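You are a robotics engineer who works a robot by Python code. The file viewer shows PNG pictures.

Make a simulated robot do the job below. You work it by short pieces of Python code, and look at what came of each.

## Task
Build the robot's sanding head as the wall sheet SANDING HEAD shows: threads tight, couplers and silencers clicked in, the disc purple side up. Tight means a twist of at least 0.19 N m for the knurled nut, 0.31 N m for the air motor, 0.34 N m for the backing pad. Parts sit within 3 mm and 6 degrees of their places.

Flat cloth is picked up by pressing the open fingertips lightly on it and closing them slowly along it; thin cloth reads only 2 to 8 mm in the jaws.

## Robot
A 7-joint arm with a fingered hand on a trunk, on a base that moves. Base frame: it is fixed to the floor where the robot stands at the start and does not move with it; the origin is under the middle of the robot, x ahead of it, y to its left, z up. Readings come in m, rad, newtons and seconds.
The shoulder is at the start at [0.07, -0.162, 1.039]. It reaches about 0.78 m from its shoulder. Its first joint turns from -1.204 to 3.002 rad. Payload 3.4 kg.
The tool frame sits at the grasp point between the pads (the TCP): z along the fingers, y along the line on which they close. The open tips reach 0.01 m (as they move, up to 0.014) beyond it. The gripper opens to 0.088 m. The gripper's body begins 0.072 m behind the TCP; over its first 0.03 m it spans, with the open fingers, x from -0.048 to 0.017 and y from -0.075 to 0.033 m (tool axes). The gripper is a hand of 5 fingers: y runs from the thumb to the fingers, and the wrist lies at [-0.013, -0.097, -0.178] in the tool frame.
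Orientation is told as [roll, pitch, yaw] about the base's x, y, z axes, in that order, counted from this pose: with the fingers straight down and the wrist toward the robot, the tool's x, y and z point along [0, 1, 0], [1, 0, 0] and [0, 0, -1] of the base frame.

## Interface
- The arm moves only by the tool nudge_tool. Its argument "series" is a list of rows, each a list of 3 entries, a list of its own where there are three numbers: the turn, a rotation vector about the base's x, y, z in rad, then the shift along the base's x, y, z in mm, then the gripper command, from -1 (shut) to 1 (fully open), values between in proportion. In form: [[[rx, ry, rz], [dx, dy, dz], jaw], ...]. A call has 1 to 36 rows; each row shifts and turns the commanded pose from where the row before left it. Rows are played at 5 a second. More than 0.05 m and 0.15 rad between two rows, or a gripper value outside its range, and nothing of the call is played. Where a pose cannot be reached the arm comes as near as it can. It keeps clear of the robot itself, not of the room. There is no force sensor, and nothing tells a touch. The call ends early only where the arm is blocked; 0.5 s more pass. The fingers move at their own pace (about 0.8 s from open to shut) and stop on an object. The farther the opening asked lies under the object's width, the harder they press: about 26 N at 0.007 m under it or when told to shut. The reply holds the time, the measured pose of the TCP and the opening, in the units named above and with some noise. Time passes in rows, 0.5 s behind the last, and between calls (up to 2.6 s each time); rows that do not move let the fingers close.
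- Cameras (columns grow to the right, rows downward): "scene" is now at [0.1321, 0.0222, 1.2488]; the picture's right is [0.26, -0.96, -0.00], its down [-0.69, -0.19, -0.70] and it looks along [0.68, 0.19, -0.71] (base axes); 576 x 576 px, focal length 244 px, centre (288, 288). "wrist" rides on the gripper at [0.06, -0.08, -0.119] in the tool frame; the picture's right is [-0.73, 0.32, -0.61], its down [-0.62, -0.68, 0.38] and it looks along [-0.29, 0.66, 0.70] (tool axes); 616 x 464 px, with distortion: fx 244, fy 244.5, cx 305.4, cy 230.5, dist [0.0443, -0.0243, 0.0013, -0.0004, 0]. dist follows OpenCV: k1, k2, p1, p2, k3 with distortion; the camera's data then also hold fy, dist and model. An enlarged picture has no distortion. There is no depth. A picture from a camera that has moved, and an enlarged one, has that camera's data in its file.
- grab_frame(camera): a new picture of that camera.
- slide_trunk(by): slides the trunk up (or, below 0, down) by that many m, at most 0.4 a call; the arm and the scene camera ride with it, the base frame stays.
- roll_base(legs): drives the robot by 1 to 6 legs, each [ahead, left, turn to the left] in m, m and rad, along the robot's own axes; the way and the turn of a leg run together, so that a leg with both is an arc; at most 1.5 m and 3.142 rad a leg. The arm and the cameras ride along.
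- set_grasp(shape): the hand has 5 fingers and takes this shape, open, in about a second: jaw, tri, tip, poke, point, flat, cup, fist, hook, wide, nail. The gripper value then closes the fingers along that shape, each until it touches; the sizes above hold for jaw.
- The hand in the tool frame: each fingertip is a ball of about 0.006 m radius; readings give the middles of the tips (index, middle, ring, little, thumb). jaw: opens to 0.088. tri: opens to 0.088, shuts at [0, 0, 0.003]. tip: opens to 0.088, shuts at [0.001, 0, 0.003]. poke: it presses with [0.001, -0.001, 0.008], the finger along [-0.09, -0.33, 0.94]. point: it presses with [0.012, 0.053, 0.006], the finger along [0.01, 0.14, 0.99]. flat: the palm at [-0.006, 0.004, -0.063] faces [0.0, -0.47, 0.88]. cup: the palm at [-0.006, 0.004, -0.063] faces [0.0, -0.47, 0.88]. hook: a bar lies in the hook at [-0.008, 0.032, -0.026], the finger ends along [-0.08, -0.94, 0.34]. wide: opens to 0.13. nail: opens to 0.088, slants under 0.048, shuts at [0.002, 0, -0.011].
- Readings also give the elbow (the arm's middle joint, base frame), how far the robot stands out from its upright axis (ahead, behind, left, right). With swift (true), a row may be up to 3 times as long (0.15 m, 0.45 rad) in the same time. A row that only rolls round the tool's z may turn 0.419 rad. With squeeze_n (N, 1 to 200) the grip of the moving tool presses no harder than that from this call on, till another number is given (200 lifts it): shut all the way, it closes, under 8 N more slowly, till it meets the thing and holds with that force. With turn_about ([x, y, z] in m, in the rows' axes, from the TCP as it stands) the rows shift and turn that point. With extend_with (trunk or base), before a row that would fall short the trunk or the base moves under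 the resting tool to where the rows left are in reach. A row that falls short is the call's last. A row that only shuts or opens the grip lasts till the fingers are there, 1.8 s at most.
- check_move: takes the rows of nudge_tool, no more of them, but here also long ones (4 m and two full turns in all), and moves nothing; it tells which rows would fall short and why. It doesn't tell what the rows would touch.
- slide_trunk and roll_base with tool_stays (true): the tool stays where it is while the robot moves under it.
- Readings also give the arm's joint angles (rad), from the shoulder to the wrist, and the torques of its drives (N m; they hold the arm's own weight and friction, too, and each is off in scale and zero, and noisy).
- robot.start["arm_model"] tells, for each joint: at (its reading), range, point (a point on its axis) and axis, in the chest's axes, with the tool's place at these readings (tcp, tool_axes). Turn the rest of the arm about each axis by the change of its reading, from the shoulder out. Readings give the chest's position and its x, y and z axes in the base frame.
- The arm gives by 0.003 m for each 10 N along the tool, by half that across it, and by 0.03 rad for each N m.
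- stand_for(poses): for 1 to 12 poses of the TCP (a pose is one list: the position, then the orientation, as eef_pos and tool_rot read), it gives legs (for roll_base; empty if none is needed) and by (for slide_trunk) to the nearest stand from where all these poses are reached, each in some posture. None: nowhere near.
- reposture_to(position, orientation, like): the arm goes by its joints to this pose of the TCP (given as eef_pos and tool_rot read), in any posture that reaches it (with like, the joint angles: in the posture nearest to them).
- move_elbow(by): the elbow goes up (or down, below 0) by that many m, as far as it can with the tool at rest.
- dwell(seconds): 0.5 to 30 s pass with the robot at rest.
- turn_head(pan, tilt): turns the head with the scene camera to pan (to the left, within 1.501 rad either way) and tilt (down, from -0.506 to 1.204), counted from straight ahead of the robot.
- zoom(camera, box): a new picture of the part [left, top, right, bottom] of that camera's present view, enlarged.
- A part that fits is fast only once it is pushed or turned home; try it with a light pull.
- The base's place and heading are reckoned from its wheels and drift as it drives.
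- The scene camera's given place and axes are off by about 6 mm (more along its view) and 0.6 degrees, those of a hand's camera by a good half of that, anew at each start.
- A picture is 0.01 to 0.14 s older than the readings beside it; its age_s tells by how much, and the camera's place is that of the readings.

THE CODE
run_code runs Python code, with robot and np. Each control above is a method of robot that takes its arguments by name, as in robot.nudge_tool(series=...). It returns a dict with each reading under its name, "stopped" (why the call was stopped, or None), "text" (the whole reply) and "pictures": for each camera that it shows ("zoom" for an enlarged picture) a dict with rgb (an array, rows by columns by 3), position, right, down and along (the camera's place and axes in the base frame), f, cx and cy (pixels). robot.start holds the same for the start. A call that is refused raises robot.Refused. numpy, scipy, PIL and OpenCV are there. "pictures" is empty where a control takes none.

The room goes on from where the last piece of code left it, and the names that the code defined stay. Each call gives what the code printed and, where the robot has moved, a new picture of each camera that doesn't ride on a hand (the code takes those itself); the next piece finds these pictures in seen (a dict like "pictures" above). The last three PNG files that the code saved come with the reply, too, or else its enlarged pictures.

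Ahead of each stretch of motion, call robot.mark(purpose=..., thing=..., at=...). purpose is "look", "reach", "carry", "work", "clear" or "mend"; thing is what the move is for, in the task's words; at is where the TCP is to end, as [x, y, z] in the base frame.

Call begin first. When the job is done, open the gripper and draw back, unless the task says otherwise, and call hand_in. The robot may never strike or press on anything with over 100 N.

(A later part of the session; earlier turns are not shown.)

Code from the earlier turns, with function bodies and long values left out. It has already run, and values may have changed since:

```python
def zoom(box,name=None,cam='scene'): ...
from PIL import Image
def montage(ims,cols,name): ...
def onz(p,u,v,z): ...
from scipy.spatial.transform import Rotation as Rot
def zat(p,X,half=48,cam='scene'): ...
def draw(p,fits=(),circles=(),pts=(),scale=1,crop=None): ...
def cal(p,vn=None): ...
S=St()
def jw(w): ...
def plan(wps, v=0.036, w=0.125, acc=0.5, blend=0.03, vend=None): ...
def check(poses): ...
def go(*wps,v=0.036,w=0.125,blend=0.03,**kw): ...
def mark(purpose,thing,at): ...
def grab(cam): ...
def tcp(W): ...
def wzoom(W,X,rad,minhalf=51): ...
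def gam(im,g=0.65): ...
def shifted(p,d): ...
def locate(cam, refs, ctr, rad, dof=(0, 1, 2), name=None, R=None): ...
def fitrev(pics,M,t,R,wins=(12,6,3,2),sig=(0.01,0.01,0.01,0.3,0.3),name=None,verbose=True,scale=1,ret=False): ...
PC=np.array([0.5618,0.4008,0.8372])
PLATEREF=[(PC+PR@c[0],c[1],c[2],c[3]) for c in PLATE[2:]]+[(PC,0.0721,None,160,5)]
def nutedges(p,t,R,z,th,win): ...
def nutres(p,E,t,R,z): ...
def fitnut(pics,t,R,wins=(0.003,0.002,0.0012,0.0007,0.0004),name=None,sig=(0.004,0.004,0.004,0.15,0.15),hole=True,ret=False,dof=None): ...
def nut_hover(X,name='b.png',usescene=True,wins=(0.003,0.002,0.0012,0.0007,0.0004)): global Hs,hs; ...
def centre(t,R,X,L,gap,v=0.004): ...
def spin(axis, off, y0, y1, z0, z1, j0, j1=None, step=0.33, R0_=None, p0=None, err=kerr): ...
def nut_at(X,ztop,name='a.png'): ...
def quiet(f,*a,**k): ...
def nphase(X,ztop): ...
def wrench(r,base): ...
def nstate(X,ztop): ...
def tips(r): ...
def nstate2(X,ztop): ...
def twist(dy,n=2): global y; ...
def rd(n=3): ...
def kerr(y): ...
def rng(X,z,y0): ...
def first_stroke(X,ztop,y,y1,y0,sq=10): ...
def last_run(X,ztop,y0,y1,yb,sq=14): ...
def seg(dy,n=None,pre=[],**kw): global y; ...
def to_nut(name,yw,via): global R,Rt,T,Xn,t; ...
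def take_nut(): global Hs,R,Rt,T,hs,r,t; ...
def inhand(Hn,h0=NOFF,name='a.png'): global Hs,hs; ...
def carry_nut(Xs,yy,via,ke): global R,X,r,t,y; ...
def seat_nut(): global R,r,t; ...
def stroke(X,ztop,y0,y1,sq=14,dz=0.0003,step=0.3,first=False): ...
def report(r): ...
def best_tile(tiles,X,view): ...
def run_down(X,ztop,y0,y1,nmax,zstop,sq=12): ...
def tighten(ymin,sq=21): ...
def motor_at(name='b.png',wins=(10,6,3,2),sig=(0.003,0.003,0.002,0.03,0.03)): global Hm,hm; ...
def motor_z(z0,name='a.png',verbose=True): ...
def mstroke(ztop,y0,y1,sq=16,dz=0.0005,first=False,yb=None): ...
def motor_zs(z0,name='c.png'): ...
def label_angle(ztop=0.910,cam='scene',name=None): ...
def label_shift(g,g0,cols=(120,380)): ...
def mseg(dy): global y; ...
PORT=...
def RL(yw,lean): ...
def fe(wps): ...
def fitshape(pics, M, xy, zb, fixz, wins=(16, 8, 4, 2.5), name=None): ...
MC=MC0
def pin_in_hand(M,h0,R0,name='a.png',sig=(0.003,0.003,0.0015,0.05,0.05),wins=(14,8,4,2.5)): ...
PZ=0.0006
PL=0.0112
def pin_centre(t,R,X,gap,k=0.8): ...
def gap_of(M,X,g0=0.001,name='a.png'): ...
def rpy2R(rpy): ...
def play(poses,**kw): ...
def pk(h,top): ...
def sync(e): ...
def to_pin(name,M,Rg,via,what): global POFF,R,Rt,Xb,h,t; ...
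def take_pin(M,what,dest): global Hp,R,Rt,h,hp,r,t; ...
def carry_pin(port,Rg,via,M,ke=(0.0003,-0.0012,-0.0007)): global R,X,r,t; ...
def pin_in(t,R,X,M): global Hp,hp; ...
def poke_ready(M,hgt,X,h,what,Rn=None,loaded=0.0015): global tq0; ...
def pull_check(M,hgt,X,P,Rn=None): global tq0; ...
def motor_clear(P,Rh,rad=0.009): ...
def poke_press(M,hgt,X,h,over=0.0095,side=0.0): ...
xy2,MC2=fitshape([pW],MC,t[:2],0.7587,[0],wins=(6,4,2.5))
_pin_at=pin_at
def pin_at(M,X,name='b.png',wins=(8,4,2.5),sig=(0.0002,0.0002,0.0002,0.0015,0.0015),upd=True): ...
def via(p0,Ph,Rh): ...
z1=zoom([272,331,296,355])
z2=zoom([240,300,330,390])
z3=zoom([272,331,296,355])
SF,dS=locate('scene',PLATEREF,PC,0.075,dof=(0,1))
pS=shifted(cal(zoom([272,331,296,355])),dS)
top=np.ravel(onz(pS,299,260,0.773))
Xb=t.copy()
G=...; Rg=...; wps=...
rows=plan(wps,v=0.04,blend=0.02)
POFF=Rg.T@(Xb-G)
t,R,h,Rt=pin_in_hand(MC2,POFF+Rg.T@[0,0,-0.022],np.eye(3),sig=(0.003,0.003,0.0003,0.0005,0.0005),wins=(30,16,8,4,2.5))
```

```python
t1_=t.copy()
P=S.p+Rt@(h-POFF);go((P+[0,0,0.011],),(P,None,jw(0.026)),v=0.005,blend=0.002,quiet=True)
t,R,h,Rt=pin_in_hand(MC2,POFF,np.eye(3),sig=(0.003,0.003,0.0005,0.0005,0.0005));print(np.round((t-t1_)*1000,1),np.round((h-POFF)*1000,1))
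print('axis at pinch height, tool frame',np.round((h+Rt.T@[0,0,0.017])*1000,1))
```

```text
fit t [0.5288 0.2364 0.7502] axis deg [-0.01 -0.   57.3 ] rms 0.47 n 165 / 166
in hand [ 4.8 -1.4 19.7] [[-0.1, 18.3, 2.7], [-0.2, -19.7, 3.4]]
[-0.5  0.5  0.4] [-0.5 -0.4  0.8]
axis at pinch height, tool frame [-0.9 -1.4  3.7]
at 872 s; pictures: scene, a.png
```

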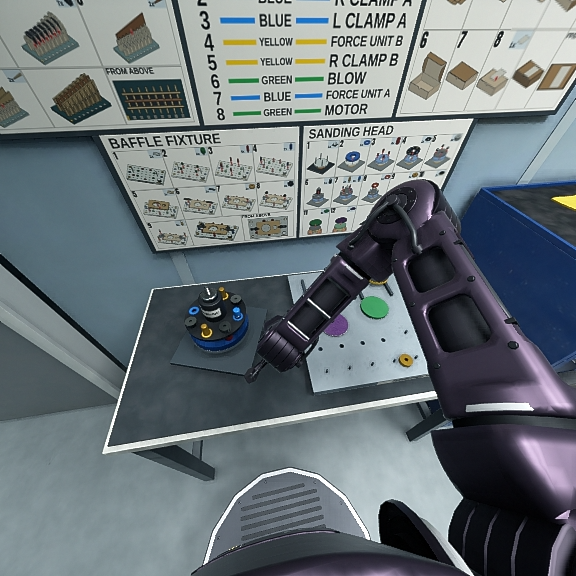

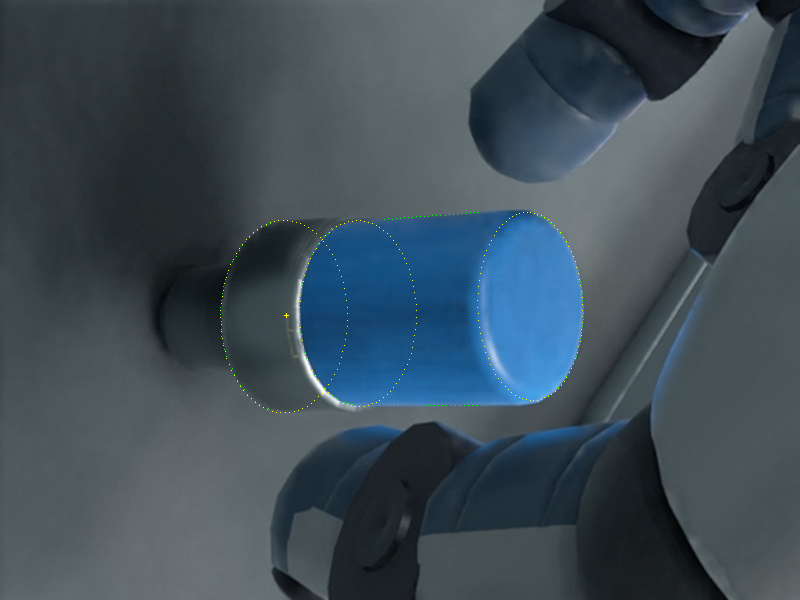

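```python
import inspect
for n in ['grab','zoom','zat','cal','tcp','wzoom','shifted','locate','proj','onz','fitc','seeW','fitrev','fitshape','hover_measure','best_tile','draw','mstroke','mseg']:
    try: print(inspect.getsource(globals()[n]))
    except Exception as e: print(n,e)
t,R,h,Rt=pin_in_hand(MC2,h,np.eye(3),'a.png',sig=(0.003,0.003,0.0006,0.002,0.002))
```

```text
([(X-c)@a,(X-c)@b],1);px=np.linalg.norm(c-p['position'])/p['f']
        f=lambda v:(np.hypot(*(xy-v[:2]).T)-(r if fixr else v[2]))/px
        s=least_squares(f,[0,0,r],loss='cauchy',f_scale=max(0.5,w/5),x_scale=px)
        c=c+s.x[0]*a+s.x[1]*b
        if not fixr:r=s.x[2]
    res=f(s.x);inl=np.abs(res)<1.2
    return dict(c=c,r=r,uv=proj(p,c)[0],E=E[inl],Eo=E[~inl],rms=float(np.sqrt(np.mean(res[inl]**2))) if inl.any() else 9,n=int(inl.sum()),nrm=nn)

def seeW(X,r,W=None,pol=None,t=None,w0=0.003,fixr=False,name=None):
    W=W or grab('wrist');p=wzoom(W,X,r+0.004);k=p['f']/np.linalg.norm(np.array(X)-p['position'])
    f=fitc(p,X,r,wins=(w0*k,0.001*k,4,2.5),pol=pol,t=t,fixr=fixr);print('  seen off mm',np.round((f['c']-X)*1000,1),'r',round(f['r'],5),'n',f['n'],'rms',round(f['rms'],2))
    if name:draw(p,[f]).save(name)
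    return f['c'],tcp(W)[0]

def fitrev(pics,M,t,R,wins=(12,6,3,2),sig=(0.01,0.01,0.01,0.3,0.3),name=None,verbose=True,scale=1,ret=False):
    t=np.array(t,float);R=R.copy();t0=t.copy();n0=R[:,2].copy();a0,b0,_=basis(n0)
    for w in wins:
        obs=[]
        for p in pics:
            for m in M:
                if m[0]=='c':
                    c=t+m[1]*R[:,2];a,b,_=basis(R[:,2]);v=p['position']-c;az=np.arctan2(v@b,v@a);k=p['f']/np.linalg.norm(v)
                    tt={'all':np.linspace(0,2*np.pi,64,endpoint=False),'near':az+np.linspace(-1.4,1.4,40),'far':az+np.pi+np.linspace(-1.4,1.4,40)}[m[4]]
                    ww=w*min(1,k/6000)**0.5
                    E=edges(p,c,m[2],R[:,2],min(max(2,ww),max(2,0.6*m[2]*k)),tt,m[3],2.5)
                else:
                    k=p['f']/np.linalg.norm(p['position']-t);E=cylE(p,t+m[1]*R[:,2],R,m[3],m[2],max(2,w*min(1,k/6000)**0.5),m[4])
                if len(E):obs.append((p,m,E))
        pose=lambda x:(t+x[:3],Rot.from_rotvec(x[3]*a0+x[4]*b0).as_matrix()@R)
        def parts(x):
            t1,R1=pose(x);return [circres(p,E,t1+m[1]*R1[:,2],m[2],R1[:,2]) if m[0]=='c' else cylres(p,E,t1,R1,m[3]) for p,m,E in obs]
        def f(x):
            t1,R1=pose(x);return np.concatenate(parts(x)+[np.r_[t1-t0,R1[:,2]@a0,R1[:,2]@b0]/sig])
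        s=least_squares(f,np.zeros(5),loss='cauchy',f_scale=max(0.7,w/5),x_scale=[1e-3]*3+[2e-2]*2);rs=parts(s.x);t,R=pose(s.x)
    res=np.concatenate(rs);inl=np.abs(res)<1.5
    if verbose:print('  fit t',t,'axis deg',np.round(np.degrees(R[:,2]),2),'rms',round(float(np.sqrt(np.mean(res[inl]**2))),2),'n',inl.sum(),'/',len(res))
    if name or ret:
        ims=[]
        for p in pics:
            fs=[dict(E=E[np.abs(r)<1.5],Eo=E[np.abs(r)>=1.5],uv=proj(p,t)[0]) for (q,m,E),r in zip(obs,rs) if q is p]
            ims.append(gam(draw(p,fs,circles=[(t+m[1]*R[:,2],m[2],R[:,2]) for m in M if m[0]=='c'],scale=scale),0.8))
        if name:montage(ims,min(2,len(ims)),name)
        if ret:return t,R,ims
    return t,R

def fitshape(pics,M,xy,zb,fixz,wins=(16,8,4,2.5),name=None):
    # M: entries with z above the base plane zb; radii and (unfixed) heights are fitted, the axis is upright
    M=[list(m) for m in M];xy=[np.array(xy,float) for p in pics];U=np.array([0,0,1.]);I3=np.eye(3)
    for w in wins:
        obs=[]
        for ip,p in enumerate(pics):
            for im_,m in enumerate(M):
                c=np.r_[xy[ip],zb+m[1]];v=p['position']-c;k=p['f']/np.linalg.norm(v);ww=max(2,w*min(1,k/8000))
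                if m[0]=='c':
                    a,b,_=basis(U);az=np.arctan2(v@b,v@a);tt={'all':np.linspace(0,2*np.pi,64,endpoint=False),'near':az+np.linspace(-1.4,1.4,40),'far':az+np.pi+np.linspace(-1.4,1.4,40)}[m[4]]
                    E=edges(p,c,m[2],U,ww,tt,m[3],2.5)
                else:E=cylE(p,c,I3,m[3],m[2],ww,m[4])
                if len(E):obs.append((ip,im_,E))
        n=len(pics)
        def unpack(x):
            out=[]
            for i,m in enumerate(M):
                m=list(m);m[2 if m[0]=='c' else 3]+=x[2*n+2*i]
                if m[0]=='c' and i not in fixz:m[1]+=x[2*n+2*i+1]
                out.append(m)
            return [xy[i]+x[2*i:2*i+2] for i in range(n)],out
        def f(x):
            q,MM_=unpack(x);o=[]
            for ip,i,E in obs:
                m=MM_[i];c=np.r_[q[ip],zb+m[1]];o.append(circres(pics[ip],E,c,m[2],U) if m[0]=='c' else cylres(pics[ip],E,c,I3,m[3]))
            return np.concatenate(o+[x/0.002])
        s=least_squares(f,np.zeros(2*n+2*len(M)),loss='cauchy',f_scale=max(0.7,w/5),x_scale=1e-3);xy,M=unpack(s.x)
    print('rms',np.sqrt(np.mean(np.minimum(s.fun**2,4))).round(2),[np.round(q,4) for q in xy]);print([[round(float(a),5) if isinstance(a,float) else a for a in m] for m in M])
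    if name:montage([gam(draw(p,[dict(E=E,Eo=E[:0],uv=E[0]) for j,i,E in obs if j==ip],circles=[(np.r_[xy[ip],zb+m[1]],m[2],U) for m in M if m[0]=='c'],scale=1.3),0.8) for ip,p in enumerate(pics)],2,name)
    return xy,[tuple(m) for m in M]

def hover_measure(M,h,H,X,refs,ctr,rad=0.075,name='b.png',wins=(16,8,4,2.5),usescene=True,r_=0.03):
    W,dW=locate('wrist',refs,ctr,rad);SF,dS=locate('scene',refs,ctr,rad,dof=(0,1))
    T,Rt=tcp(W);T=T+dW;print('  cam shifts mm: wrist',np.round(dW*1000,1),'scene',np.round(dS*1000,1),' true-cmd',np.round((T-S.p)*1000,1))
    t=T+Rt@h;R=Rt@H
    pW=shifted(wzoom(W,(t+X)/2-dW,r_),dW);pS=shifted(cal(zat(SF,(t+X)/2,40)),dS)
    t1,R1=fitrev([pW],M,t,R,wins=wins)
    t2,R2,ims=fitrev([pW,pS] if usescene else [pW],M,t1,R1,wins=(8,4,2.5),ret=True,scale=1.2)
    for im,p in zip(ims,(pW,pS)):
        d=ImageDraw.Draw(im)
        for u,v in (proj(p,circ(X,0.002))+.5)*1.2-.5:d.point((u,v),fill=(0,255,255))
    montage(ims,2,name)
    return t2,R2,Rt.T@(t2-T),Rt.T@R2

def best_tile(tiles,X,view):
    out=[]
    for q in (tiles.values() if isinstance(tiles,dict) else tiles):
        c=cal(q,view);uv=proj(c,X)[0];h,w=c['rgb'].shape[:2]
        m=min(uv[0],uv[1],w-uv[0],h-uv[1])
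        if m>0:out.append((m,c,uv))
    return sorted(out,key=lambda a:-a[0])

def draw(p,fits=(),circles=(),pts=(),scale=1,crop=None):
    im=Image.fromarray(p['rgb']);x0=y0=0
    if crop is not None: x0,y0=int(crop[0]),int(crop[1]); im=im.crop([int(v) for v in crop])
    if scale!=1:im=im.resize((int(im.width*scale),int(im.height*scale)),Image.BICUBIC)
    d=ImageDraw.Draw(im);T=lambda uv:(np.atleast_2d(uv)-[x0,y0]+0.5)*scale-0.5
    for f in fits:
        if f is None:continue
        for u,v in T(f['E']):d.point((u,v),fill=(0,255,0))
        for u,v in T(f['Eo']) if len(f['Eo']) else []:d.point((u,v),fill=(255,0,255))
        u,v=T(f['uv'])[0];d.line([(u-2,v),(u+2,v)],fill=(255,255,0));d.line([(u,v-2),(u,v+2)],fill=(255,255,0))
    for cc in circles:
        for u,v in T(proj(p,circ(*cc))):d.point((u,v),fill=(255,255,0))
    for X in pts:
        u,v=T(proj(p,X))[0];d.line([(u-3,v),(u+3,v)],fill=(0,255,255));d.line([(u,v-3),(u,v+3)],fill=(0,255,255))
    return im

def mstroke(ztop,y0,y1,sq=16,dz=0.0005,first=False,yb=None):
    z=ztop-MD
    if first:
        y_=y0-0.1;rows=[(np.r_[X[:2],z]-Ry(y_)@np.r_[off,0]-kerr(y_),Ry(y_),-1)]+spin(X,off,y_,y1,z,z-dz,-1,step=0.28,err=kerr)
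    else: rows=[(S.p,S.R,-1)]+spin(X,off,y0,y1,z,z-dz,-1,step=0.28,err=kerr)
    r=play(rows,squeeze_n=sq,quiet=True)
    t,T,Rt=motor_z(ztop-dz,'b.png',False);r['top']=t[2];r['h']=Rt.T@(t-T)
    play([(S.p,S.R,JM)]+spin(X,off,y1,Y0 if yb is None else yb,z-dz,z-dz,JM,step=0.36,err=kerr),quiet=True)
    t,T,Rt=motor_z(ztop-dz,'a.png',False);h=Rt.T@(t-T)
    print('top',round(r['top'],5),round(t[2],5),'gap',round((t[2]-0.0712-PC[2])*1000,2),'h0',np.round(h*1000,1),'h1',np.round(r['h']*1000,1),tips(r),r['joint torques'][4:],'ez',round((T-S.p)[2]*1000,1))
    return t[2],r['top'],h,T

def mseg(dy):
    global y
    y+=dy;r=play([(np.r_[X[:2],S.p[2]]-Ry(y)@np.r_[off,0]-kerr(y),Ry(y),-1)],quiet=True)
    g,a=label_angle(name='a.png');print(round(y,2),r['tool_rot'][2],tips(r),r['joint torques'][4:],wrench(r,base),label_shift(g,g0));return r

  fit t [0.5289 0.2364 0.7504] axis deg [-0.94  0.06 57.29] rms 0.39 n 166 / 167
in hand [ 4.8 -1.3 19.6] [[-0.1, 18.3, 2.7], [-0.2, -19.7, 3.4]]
at 872 s; pictures: a.png
```

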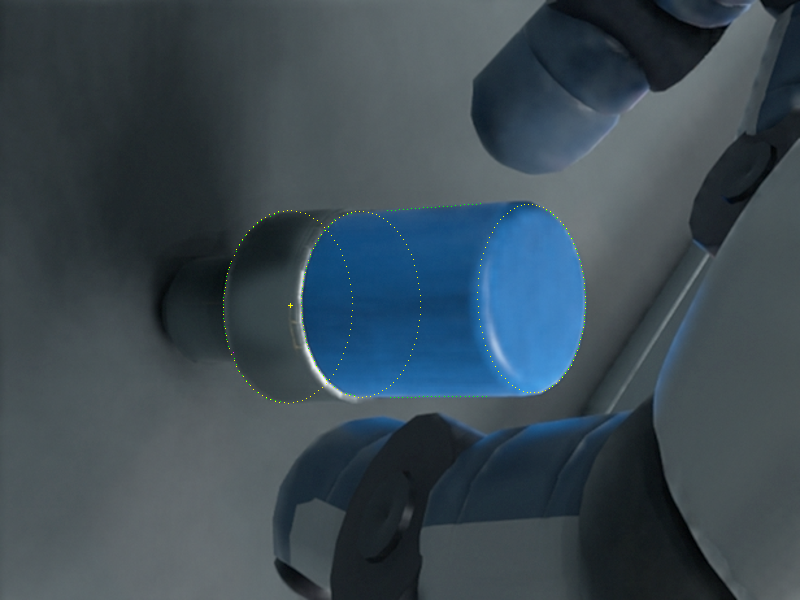

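```python
print(MC2)
mark('mend','coupler',S.p)
r=play([(S.p,S.R,-1)],squeeze_n=6,quiet=True);print(r['width'],np.round(np.array(r['fingertips'])[[0,4]]*1000,1).tolist())
t,R,h,Rt=pin_in_hand(MC2,h,R,'a.png',sig=(0.003,0.003,0.001,0.02,0.02))
```

```text
[('c', 0.0, np.float64(0.007945887484323889), None, 'near'), ('c', np.float64(0.025279992697251282), np.float64(0.007096959304984183), None, 'far'), ('s', 0.022, 0.012, np.float64(0.007364034721126864), None), ('c', np.float64(0.008067971443950472), np.float64(0.007468686241692327), None, 'near')]
0.0119 [[2.0, 9.4, 3.3], [0.4, -12.2, 2.4]]
  fit t [0.5284 0.2361 0.7507] axis deg [ 0.04  0.23 57.3 ] rms 0.36 n 122 / 124
in hand [ 4.8 -1.9 19.3] [[2.0, 9.4, 3.3], [0.4, -12.2, 2.4]]
at 873 s; pictures: scene, a.png
```

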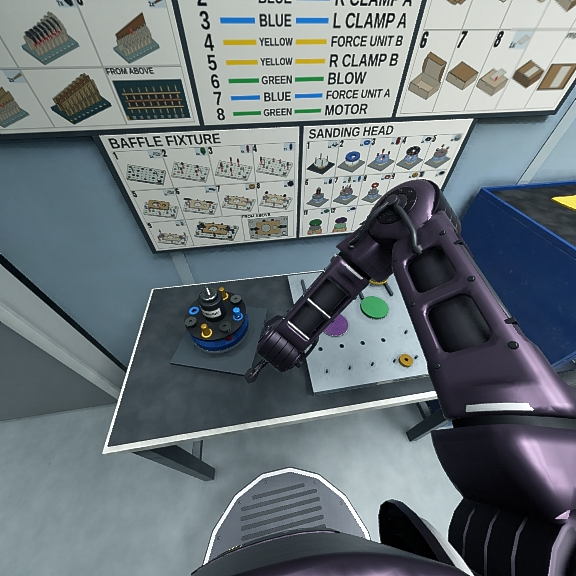

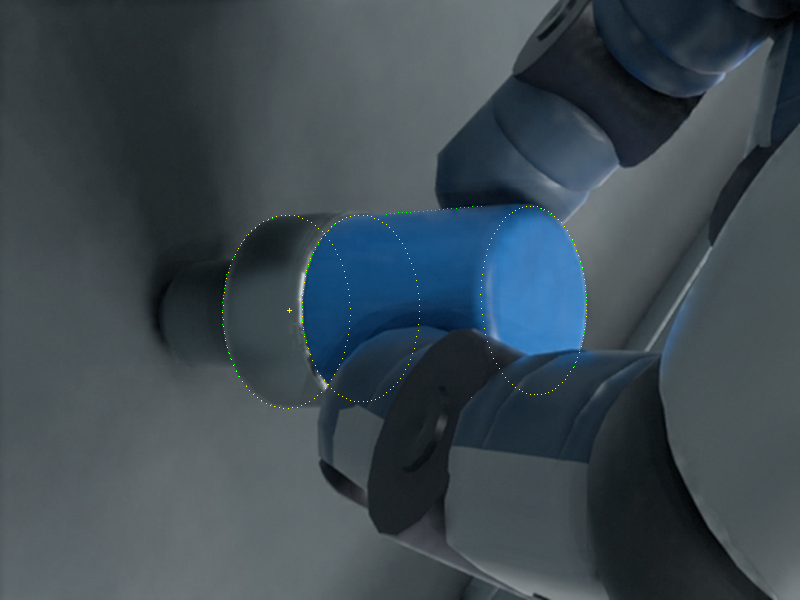

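```python
for r_ in S.log[-110:]:
    if r_['shape']=='tip' and r_['width']<0.016:
        print(r_['clock'],r_['eef_pos'],r_['tool_rot'],r_['width'],np.round(np.array(r_['fingertips'])[[0,4]]*1000,1).tolist())
```

```text
736.6 [0.5454, 0.0376, 0.7797] [0.004, -0.001, 0.096] 0.0098 [[1.4, 9.5, 3.9], [-0.3, -13.1, 1.5]]
738.7 [0.5445, 0.0376, 0.8038] [0.004, -0.001, 0.096] 0.0091 [[1.4, 9.5, 3.9], [-0.3, -13.1, 1.5]]
742.5 [0.5566, 0.3442, 0.8773] [0.017, -0.014, -0.122] 0.008 [[1.4, 9.5, 3.9], [1.1, -13.1, 2.5]]
743.6 [0.5566, 0.3427, 0.8715] [0.017, -0.014, -0.122] 0.008 [[1.4, 9.5, 3.9], [1.1, -13.1, 2.5]]
745.1 [0.5554, 0.343, 0.8645] [0.017, -0.014, -0.122] 0.008 [[1.9, 8.0, 3.9], [0.5, -11.7, 2.5]]
746.3 [0.5553, 0.3416, 0.8588] [0.018, -0.013, -0.122] 0.0074 [[1.9, 8.0, 3.9], [0.5, -11.7, 2.5]]
747.0 [0.5562, 0.3424, 0.8563] [0.017, -0.012, -0.124] 0.0083 [[0.7, 7.9, 2.3], [1.1, -10.7, 2.0]]
748.3 [0.5583, 0.3393, 0.8546] [0.016, -0.016, -0.132] 0.0057 [[1.9, 4.6, 1.1], [-2.6, -1.4, -1.4]]
751.0 [0.5557, 0.344, 0.8554] [0.016, -0.014, -0.125] 0.0083 [[1.1, 9.7, 4.3], [0.2, -13.5, 3.3]]
752.3 [0.5545, 0.3447, 0.8597] [0.016, -0.014, -0.125] 0.0082 [[2.1, 9.6, 4.2], [-0.4, -11.5, 2.0]]
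753.7 [0.555, 0.3431, 0.8696] [0.016, -0.014, -0.125] 0.0073 [[0.0, 9.6, 4.3], [1.7, -13.0, 3.8]]
755.4 [0.5565, 0.342, 0.8613] [0.016, -0.014, -0.125] 0.006 [[0.8, 4.5, 1.0], [-0.7, -7.1, 1.2]]
769.0 [0.5543, 0.3457, 0.8767] [0.0, 0.001, -0.123] 0.0 [[3.0, 1.4, 2.9], [-1.8, -6.6, 4.0]]
770.9 [0.5559, 0.3451, 0.87] [0.002, 0.0, -0.126] 0.0 [[3.1, -6.7, -1.1], [-5.8, 3.2, -1.2]]
772.5 [0.5557, 0.3468, 0.8823] [0.001, 0.0, -0.126] 0.015 [[-0.4, 13.5, 3.1], [-0.1, -13.7, 2.4]]
784.0 [0.5561, 0.3462, 0.8583] [0.0, -0.001, -0.126] 0.0117 [[1.4, 10.2, 4.1], [-0.4, -13.5, 2.2]]
784.9 [0.5549, 0.3471, 0.8596] [0.0, 0.001, -0.126] 0.0115 [[1.4, 10.2, 4.1], [-0.4, -13.5, 2.2]]
793.4 [0.5563, -0.0152, 0.7798] [0.001, 0.002, 0.417] 0.007 [[1.1, 8.2, 4.3], [-0.4, -12.8, 3.5]]
795.2 [0.5563, -0.014, 0.8032] [0.001, 0.002, 0.417] 0.0064 [[1.1, 8.2, 4.3], [-0.4, -12.8, 3.5]]
800.2 [0.618, 0.3963, 0.8773] [-0.005, 0.0, 1.129] 0.005 [[-0.4, 9.4, 3.8], [-0.1, -11.2, 1.9]]
801.4 [0.6186, 0.3965, 0.8721] [0.019, -0.033, 1.129] 0.005 [[0.6, 9.6, 4.2], [-0.1, -11.2, 1.9]]
802.5 [0.6179, 0.3958, 0.871] [0.019, -0.033, 1.129] 0.005 [[0.6, 9.6, 4.2], [-0.1, -11.2, 1.9]]
803.6 [0.6205, 0.3972, 0.8643] [0.019, -0.033, 1.129] 0.005 [[1.4, 7.1, 4.0], [-0.4, -10.6, 2.0]]
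804.9 [0.6199, 0.3968, 0.8593] [0.015, -0.034, 1.126] 0.0042 [[1.1, 5.6, 3.7], [0.6, -11.9, 3.0]]
817.8 [0.6173, 0.396, 0.8604] [0.016, -0.033, 1.127] 0.0064 [[1.1, 10.9, 4.0], [0.2, -11.3, 2.8]]
818.9 [0.6185, 0.3963, 0.8609] [0.016, -0.033, 1.127] 0.0061 [[0.9, 9.1, 3.5], [0.7, -12.9, 3.2]]
826.8 [0.5327, 0.0951, 0.7806] [-0.342, -0.006, 1.0] 0.0074 [[-0.4, 10.3, 4.0], [-0.3, -12.5, 3.7]]
828.7 [0.5326, 0.0944, 0.8032] [-0.342, -0.006, 1.0] 0.0086 [[1.2, 10.4, 3.2], [-0.3, -12.5, 3.7]]
832.5 [0.5061, 0.4094, 0.8791] [-0.335, -0.017, 1.548] 0.0074 [[0.1, 10.3, 3.9], [0.0, -11.3, 3.5]]
833.8 [0.5075, 0.4079, 0.874] [-0.345, -0.018, 1.547] 0.009 [[0.1, 10.3, 3.9], [0.5, -11.0, 1.5]]
835.1 [0.5077, 0.4106, 0.8653] [-0.345, -0.018, 1.547] 0.0069 [[2.2, 8.6, 3.2], [1.6, -9.6, 1.8]]
836.2 [0.5071, 0.4087, 0.8617] [-0.343, -0.019, 1.548] 0.0076 [[2.2, 8.6, 3.2], [1.6, -9.6, 1.8]]
850.6 [0.5064, 0.4085, 0.86] [-0.342, -0.019, 1.547] 0.007 [[0.0, 10.0, 4.0], [0.6, -13.3, 3.0]]
851.5 [0.5067, 0.4091, 0.8614] [-0.34, -0.019, 1.547] 0.0071 [[0.0, 10.0, 4.0], [0.6, -13.3, 3.0]]
858.4 [0.5217, 0.1491, 0.7795] [-0.344, -0.008, 0.697] 0.0125 [[0.3, 10.3, 2.8], [0.1, -11.9, 2.6]]
860.2 [0.5223, 0.1486, 0.7996] [-0.345, -0.004, 0.696] 0.0125 [[0.3, 10.3, 2.8], [0.1, -11.9, 2.6]]
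865.0 [0.5688, 0.4569, 0.8744] [-0.337, -0.019, 0.251] 0.0002 [[1.6, 1.6, 2.6], [-0.3, -6.5, 3.1]]
873.4 [0.5289, 0.2381, 0.7705] [-0.345, -0.001, 0.496] 0.0119 [[2.0, 9.4, 3.3], [0.4, -12.2, 2.4]]
at 873 s; pictures: none, as the robot has not moved
```

```python
r=play([(S.p,S.R,-1)]*2,squeeze_n=7,quiet=True);print(r['clock'],r['width'],np.round(np.array(r['fingertips'])[[0,4]]*1000,1).tolist())
t,R,h,Rt=pin_in_hand(MC2,h,R,'a.png',sig=(0.003,0.003,0.001,0.02,0.02))
```

```text
874.1 0.0112 [[0.8, 11.6, 2.7], [1.4, -12.3, 1.8]]
  fit t [0.5283 0.2366 0.7505] axis deg [ 0.96  0.12 57.29] rms 0.39 n 125 / 126
in hand [ 5.2 -1.7 19.3] [[0.8, 11.6, 2.7], [1.4, -12.3, 1.8]]
at 874 s; pictures: scene, a.png
```

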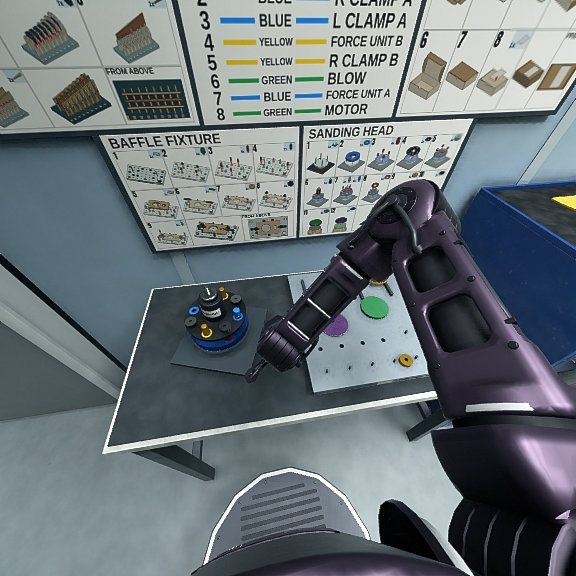

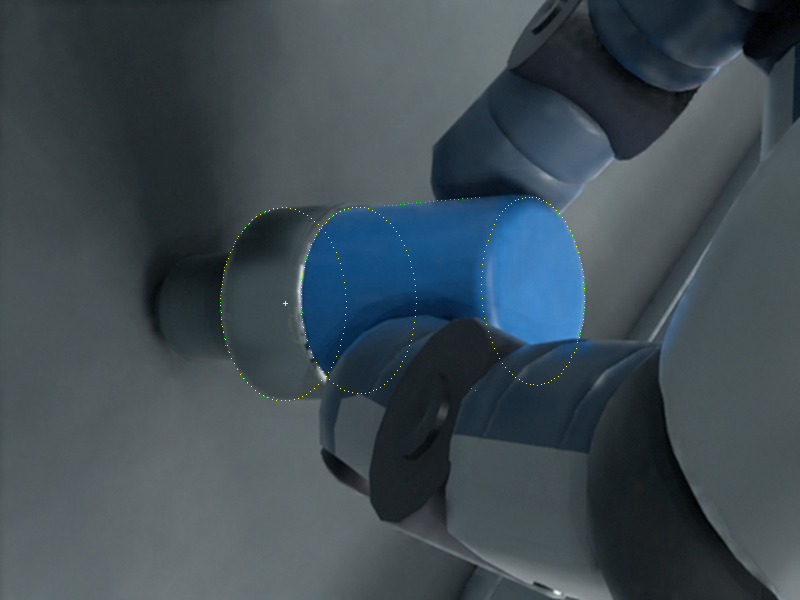

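```python
mark('carry','coupler',PORT['BL']+[0,0,0.02])
r=go((S.p+[0,0,0.018],),v=0.005);print(r['width'])
t,R,h,Rt=pin_in_hand(MC2,h,R,'c.png',sig=(0.003,0.003,0.0015,0.02,0.02));hp,Hp=h,Rt.T@R
a=Hp[:,2];print('axis at pinch',np.round((hp+a*(0.003-hp[2])/a[2])*1000,1))
```

```text
t 875.8 pos [0.5299 0.2393 0.7886] rot [-0.345, -0.001, 0.496] w 0.0118 | err mm [ 1.2 -0.3 -0.1] mrad [ 4.  1. -4.] stopped None
   q [1.794, 0.284, -2.407, 2.152, -2.506, 1.271, -1.283] tq [9.09, 0.4, 4.37, 0.72, -0.34, 0.38, -0.05] chest z 1.0976
0.0118
  fit t [0.5299 0.2368 0.7678] axis deg [ 0.81  0.52 57.29] rms 0.46 n 125 / 128
in hand [ 5.1 -2.  19.2] [[0.8, 11.6, 2.7], [1.4, -12.3, 1.8]]
axis at pinch [-0.8 -1.7  3. ]
at 876 s; pictures: scene, c.png
```

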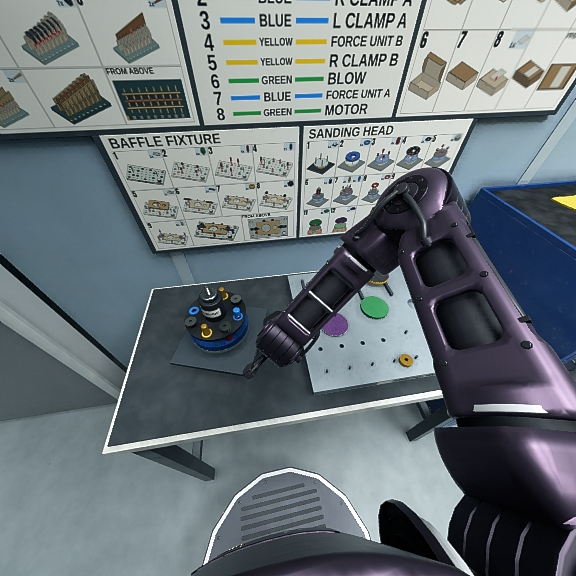

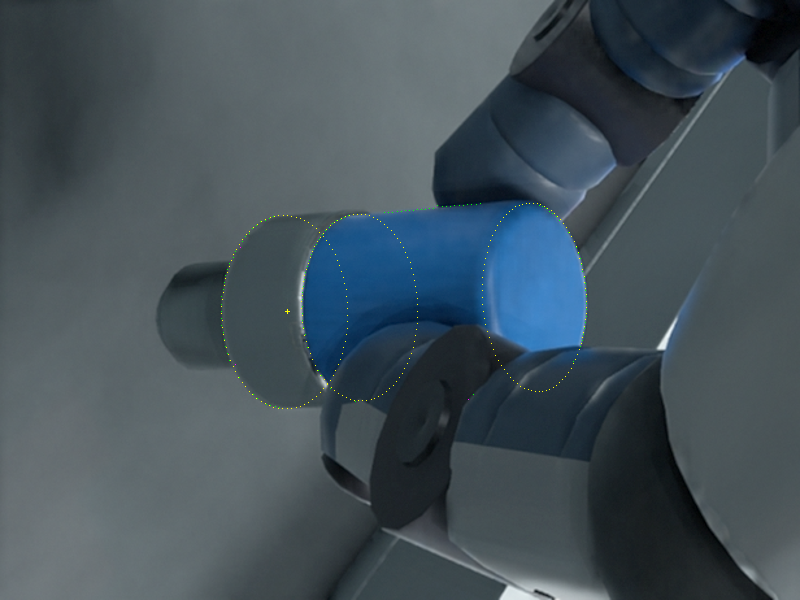

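```python
r=go(([0.531,0.255,0.86],),([0.535,0.295,0.935],),v=0.018,blend=0.03);print(r['width'])
t,R,h,Rt=pin_in_hand(MC2,h,R,'c.png',sig=(0.003,0.003,0.003,0.02,0.02));hp,Hp=h,Rt.T@R
a=Hp[:,2];print('axis at pinch',np.round((hp+a*(0.003-hp[2])/a[2])*1000,1))
```

```text
t 878.5 pos [0.5352 0.2955 0.9343] rot [-0.345, 0.001, 0.496] w 0.0103 | err mm [ 0.2  0.5 -0.7] mrad [ 3.  3. -4.] stopped None
   q [2.154, 0.23, -2.178, 2.112, -1.997, 1.211, -1.545] tq [8.64, 0.35, 4.65, -1.29, -0.45, 0.34, -0.01] chest z 1.0979
0.0103
  fit t [0.5366 0.2927 0.9127] axis deg [-0.43 -1.07 57.28] rms 0.4 n 114 / 117
in hand [ 5.5 -1.2 20.1] [[1.4, 9.3, 3.0], [2.2, -11.5, 3.0]]
axis at pinch [-0.9 -1.5  3. ]
at 879 s; pictures: scene, c.png
```

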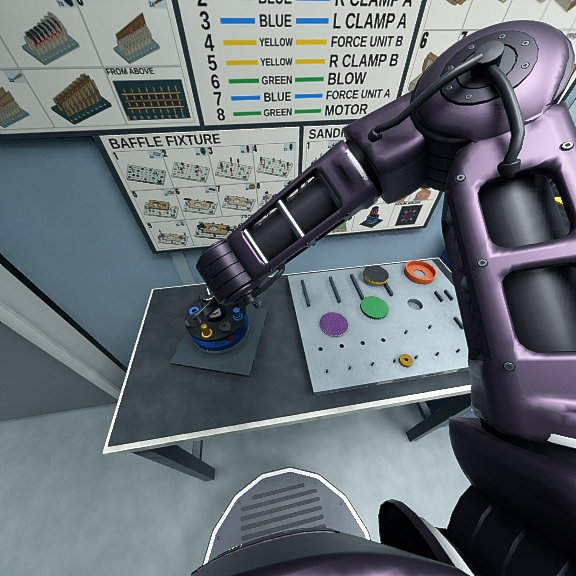

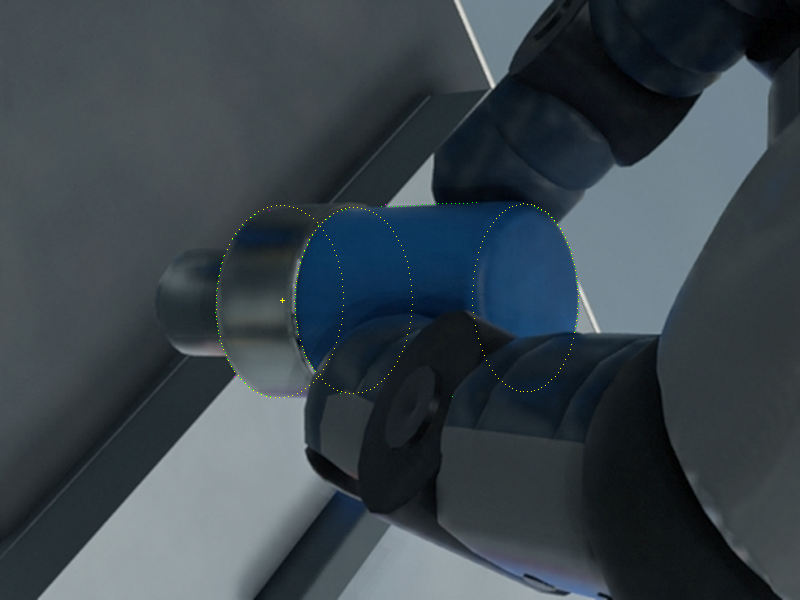

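```python
Rg=RL(0.25,20);X=PORT['BL']+[0,0,PZ];a=Rg@Hp[:,2];Rh=Rot.from_rotvec(np.cross(a,[0,0,1])).as_matrix()@Rg
Ph=X+[0,0,PL+0.007]-Rh@hp-np.array((0.0003,-0.0012,-0.0007))
wps=[([0.542,0.335,0.974],RL(0.45,20)),([0.562,0.44,0.976],RL(0.3,20)),(Ph+[0.001,0.014,0.055],Rh),(Ph+[0,0.003,0.018],),(Ph,)]
pl=plan(wps,v=0.019,blend=0.02);print(len(pl),check(pl),[int(motor_clear(p_,R_).min()) for p_,R_,_ in pl])
print([round(float(np.hypot(max(0,np.linalg.norm((p_+R_@(hp-PL*Hp[:,2]))[:2]-PC[:2])-0.004),max(0,(p_+R_@(hp-PL*Hp[:,2]))[2]-0.9306)))*1000) for p_,R_,_ in pl])
```

```text
17 None [90, 86, 84, 82, 76, 71, 71, 73, 78, 79, 74, 71, 62, 48, 38, 32, 29]
[104, 93, 79, 65, 48, 30, 16, 14, 27, 39, 50, 61, 63, 58, 54, 53, 52]
at 879 s; pictures: scene
```

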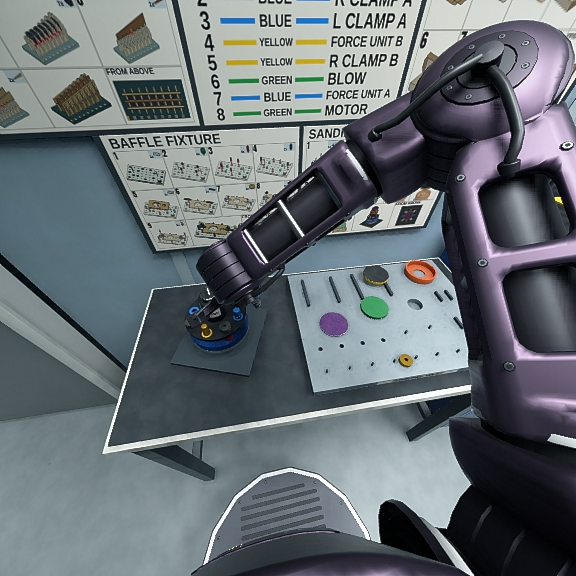

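```python
r=play(pl);print(r['width'])
t,R=pin_at(MC2,X)
```

```text
t 882.9 pos [0.5706 0.4577 0.8764] rot [-0.355, 0.014, 0.249] w 0.0103 | err mm [ 1.7 -1.2 -1. ] mrad [ 4. -2. -1.] stopped None
   q [1.747, -0.284, -2.026, 1.166, -1.902, 1.403, -1.74] tq [9.87, 2.36, 4.58, -1.55, -0.53, 0.2, 0.08] chest z 1.0991
0.0103
  fit t [0.5692 0.4557 0.8553] axis deg [ 0.92 -0.16 57.29] rms 0.5 n 116 / 122
  cam [-0.3  0.3  0.8] true-cmd [ 1.  -0.5 -1.2] ring off [ 0.11 -0.01  0.  ] 82
  pin tip - port mm [0.72 0.27 6.29] shoulder gap 17.49 in hand [ 5.  -1.1 20.4]
at 883 s; pictures: scene, b.png
```

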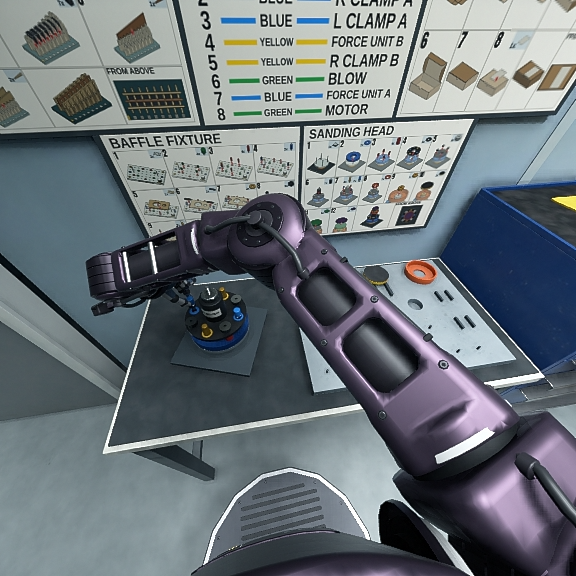

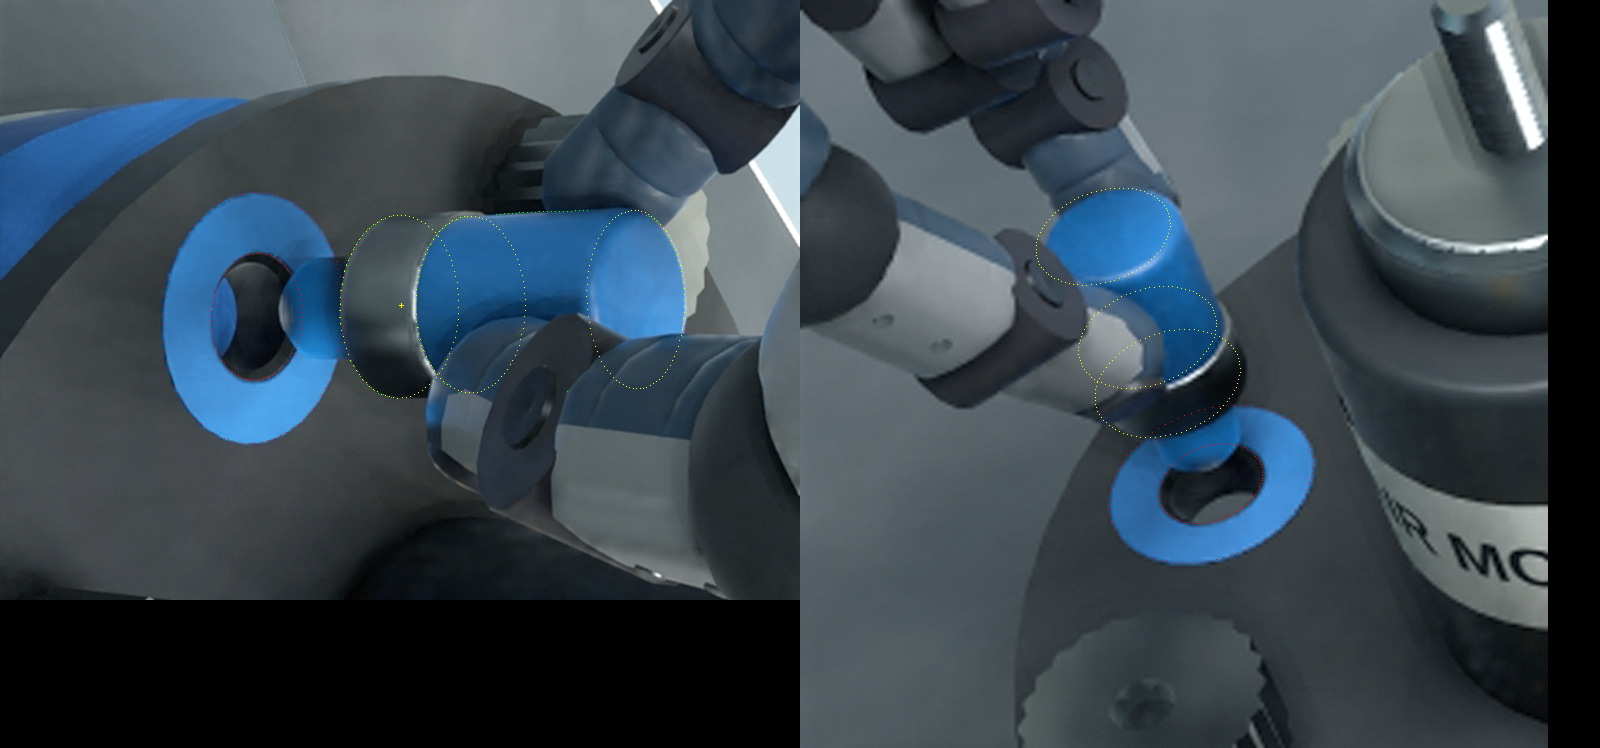

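```python
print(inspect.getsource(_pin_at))
r=pin_centre(t,R,X,0.002);t,R=pin_at(MC2,X)
```

```text
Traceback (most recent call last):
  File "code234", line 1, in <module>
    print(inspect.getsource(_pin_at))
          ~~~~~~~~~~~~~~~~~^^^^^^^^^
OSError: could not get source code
at 883 s; pictures: none, as the robot has not moved
```

```python
r=pin_centre(t,R,X,0.002);t,R=pin_at(MC2,X)
```

```text
t 884.1 pos [0.5695 0.4582 0.8731] rot [-0.357, 0.004, 0.248] w 0.0103 | err mm [ 1.5 -0.5 -0. ] mrad [ 6. -2. -2.] stopped None
   q [1.742, -0.288, -2.035, 1.173, -1.913, 1.401, -1.723] tq [9.35, 0.79, 4.22, -2.18, -0.55, 0.18, 0.04] chest z 1.0991
  fit t [0.5684 0.4551 0.8516] axis deg [ 0.47 -0.15 57.29] rms 0.43 n 121 / 122
  cam [-1.2 -0.8  1.4] true-cmd [ 0.9 -0.8 -0.6] ring off [ 0.13 -0.01  0.  ] 70
  pin tip - port mm [ 0.   -0.25  2.58] shoulder gap 13.78 in hand [ 5.  -1.1 20.5]
at 884 s; pictures: scene, b.png
```

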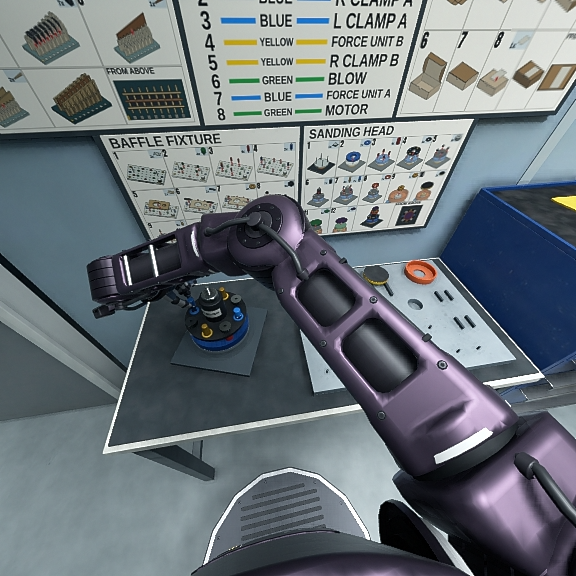

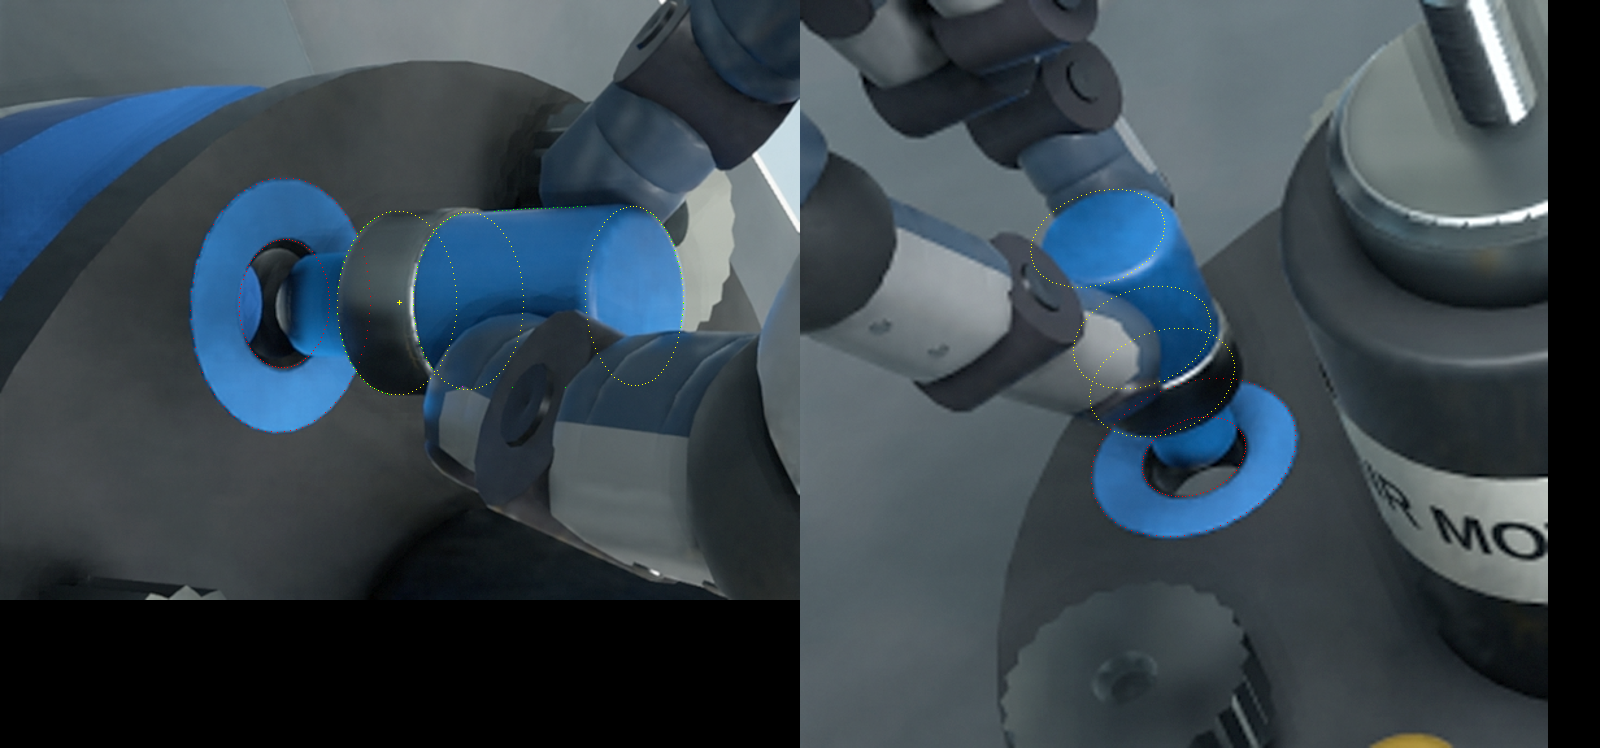

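```python
g,h=pin_in(t+[0.0001,-0.0005,0],R,X,MC2)
```

```text
fit t [0.5665 0.4588 0.8456] axis deg [ 0.43 -0.14 57.29] rms 0.65 n 33 / 41
  cam [ 0.   0.5 -0. ] true-cmd [ 0.6  0.1 -0.2] ring off [ 0.24 -0.04  0.  ] 66
  pin tip - port mm [-1.88  3.42 -3.43] shoulder gap 7.77 in hand [ 6.8 -2.1 18.3]
  gap mm 1.65 xy [ 0.   -0.59] tilt [-0.  0.] in hand [ 2.  -1.1 20.7] true-cmd [0.2 1.  2.3] [[2.1, 5.2, 2.4], [0.8, -6.7, 1.1]] (array([-4.7,  2.5,  9.6]), np.float64(0.06))
at 887 s; pictures: scene, b.png, c.png
```

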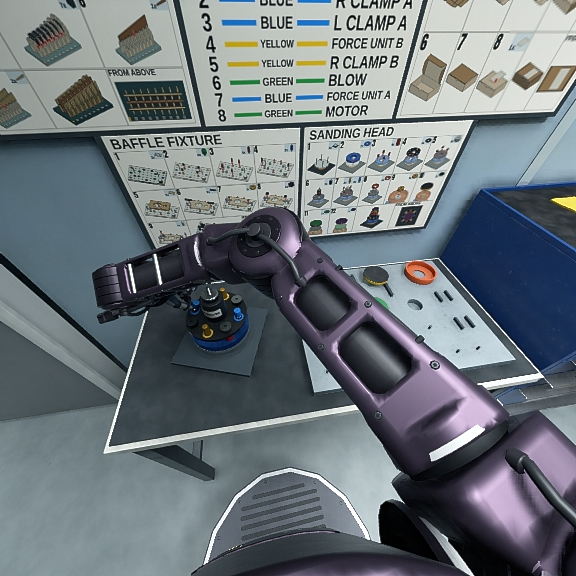

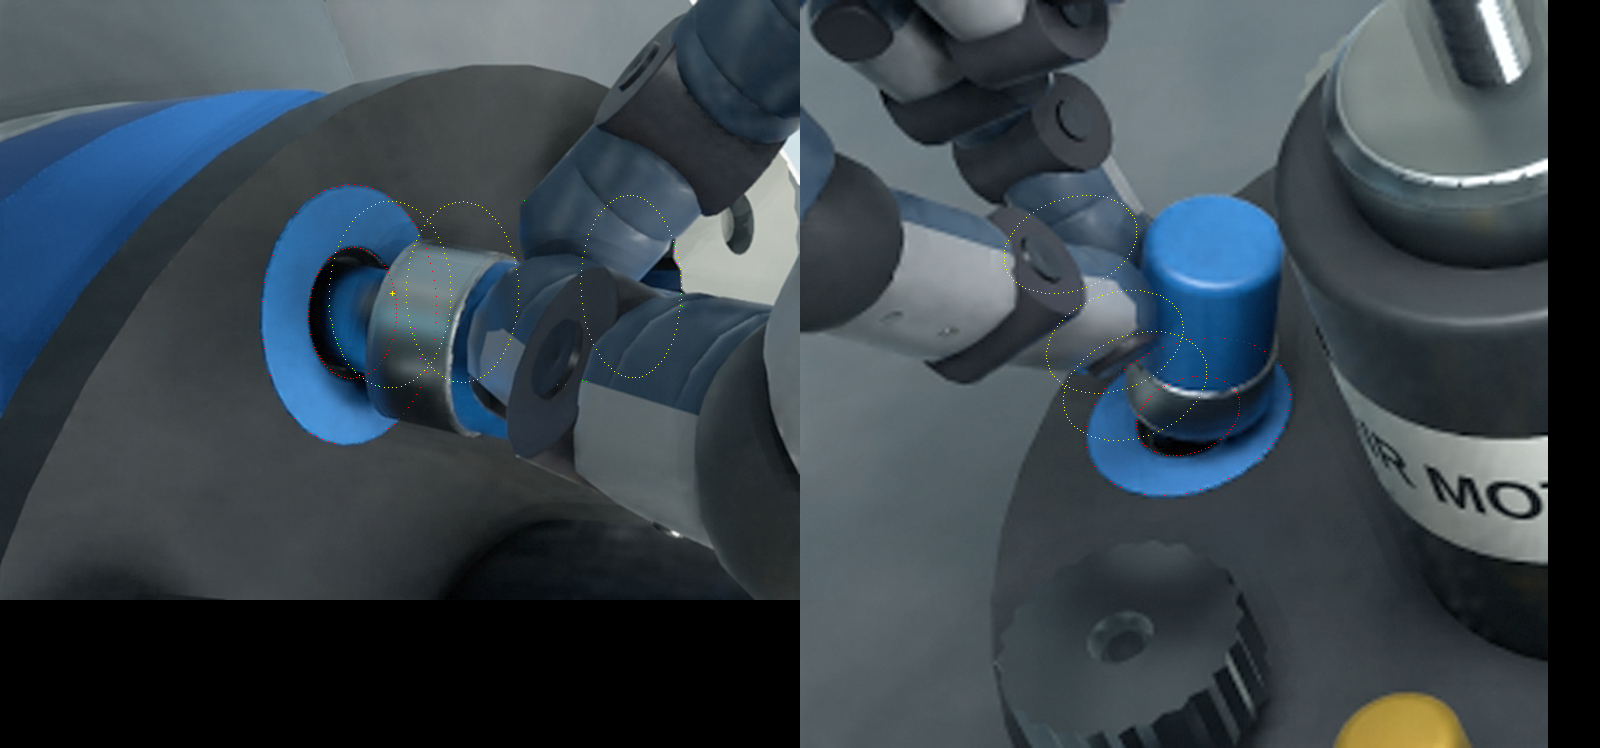

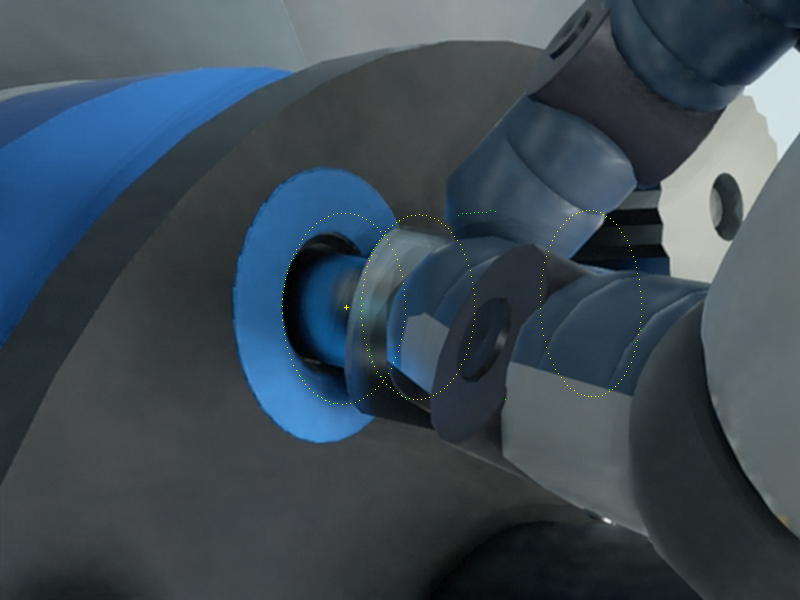

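```python
W,dW=locate('wrist',PLATEREF,PC,0.075);SF,dS=locate('scene',PLATEREF,PC,0.075,dof=(0,1));T,Rt=tcp(W);T=T+dW
pW=shifted(wzoom(W,X+[0,-0.004,0.016]-dW,0.026),dW);pS=shifted(cal(zat(SF,X+[0,-0.004,0.016],26)),dS)
print(dW,dS,T,S.p,S.last['width'],tips(S.last))
a=np.array([-0.05,-0.35,1]);a/=np.linalg.norm(a);Rc=Rot.from_rotvec(np.cross([0,0,1],a)).as_matrix()
tc=X+a*0.006
montage([gam(draw(p,circles=[(tc+m[1]*a,m[2],a) for m in MC2 if m[0]=='c']+[(X,0.0115,[0,0,1])],scale=1.3),0.7) for p in (pW,pS)],2,'a.png')
```

```text
[-0.0003  0.0004  0.0006] [-0.0006  0.0002 -0.    ] [0.5684 0.4603 0.8596] [0.568  0.4593 0.8573] 0.0076 [[2.1, 5.2, 2.4], [-7.8, -1.8, -49.1], [0.8, -6.7, 1.1]]
at 887 s; pictures: a.png
```

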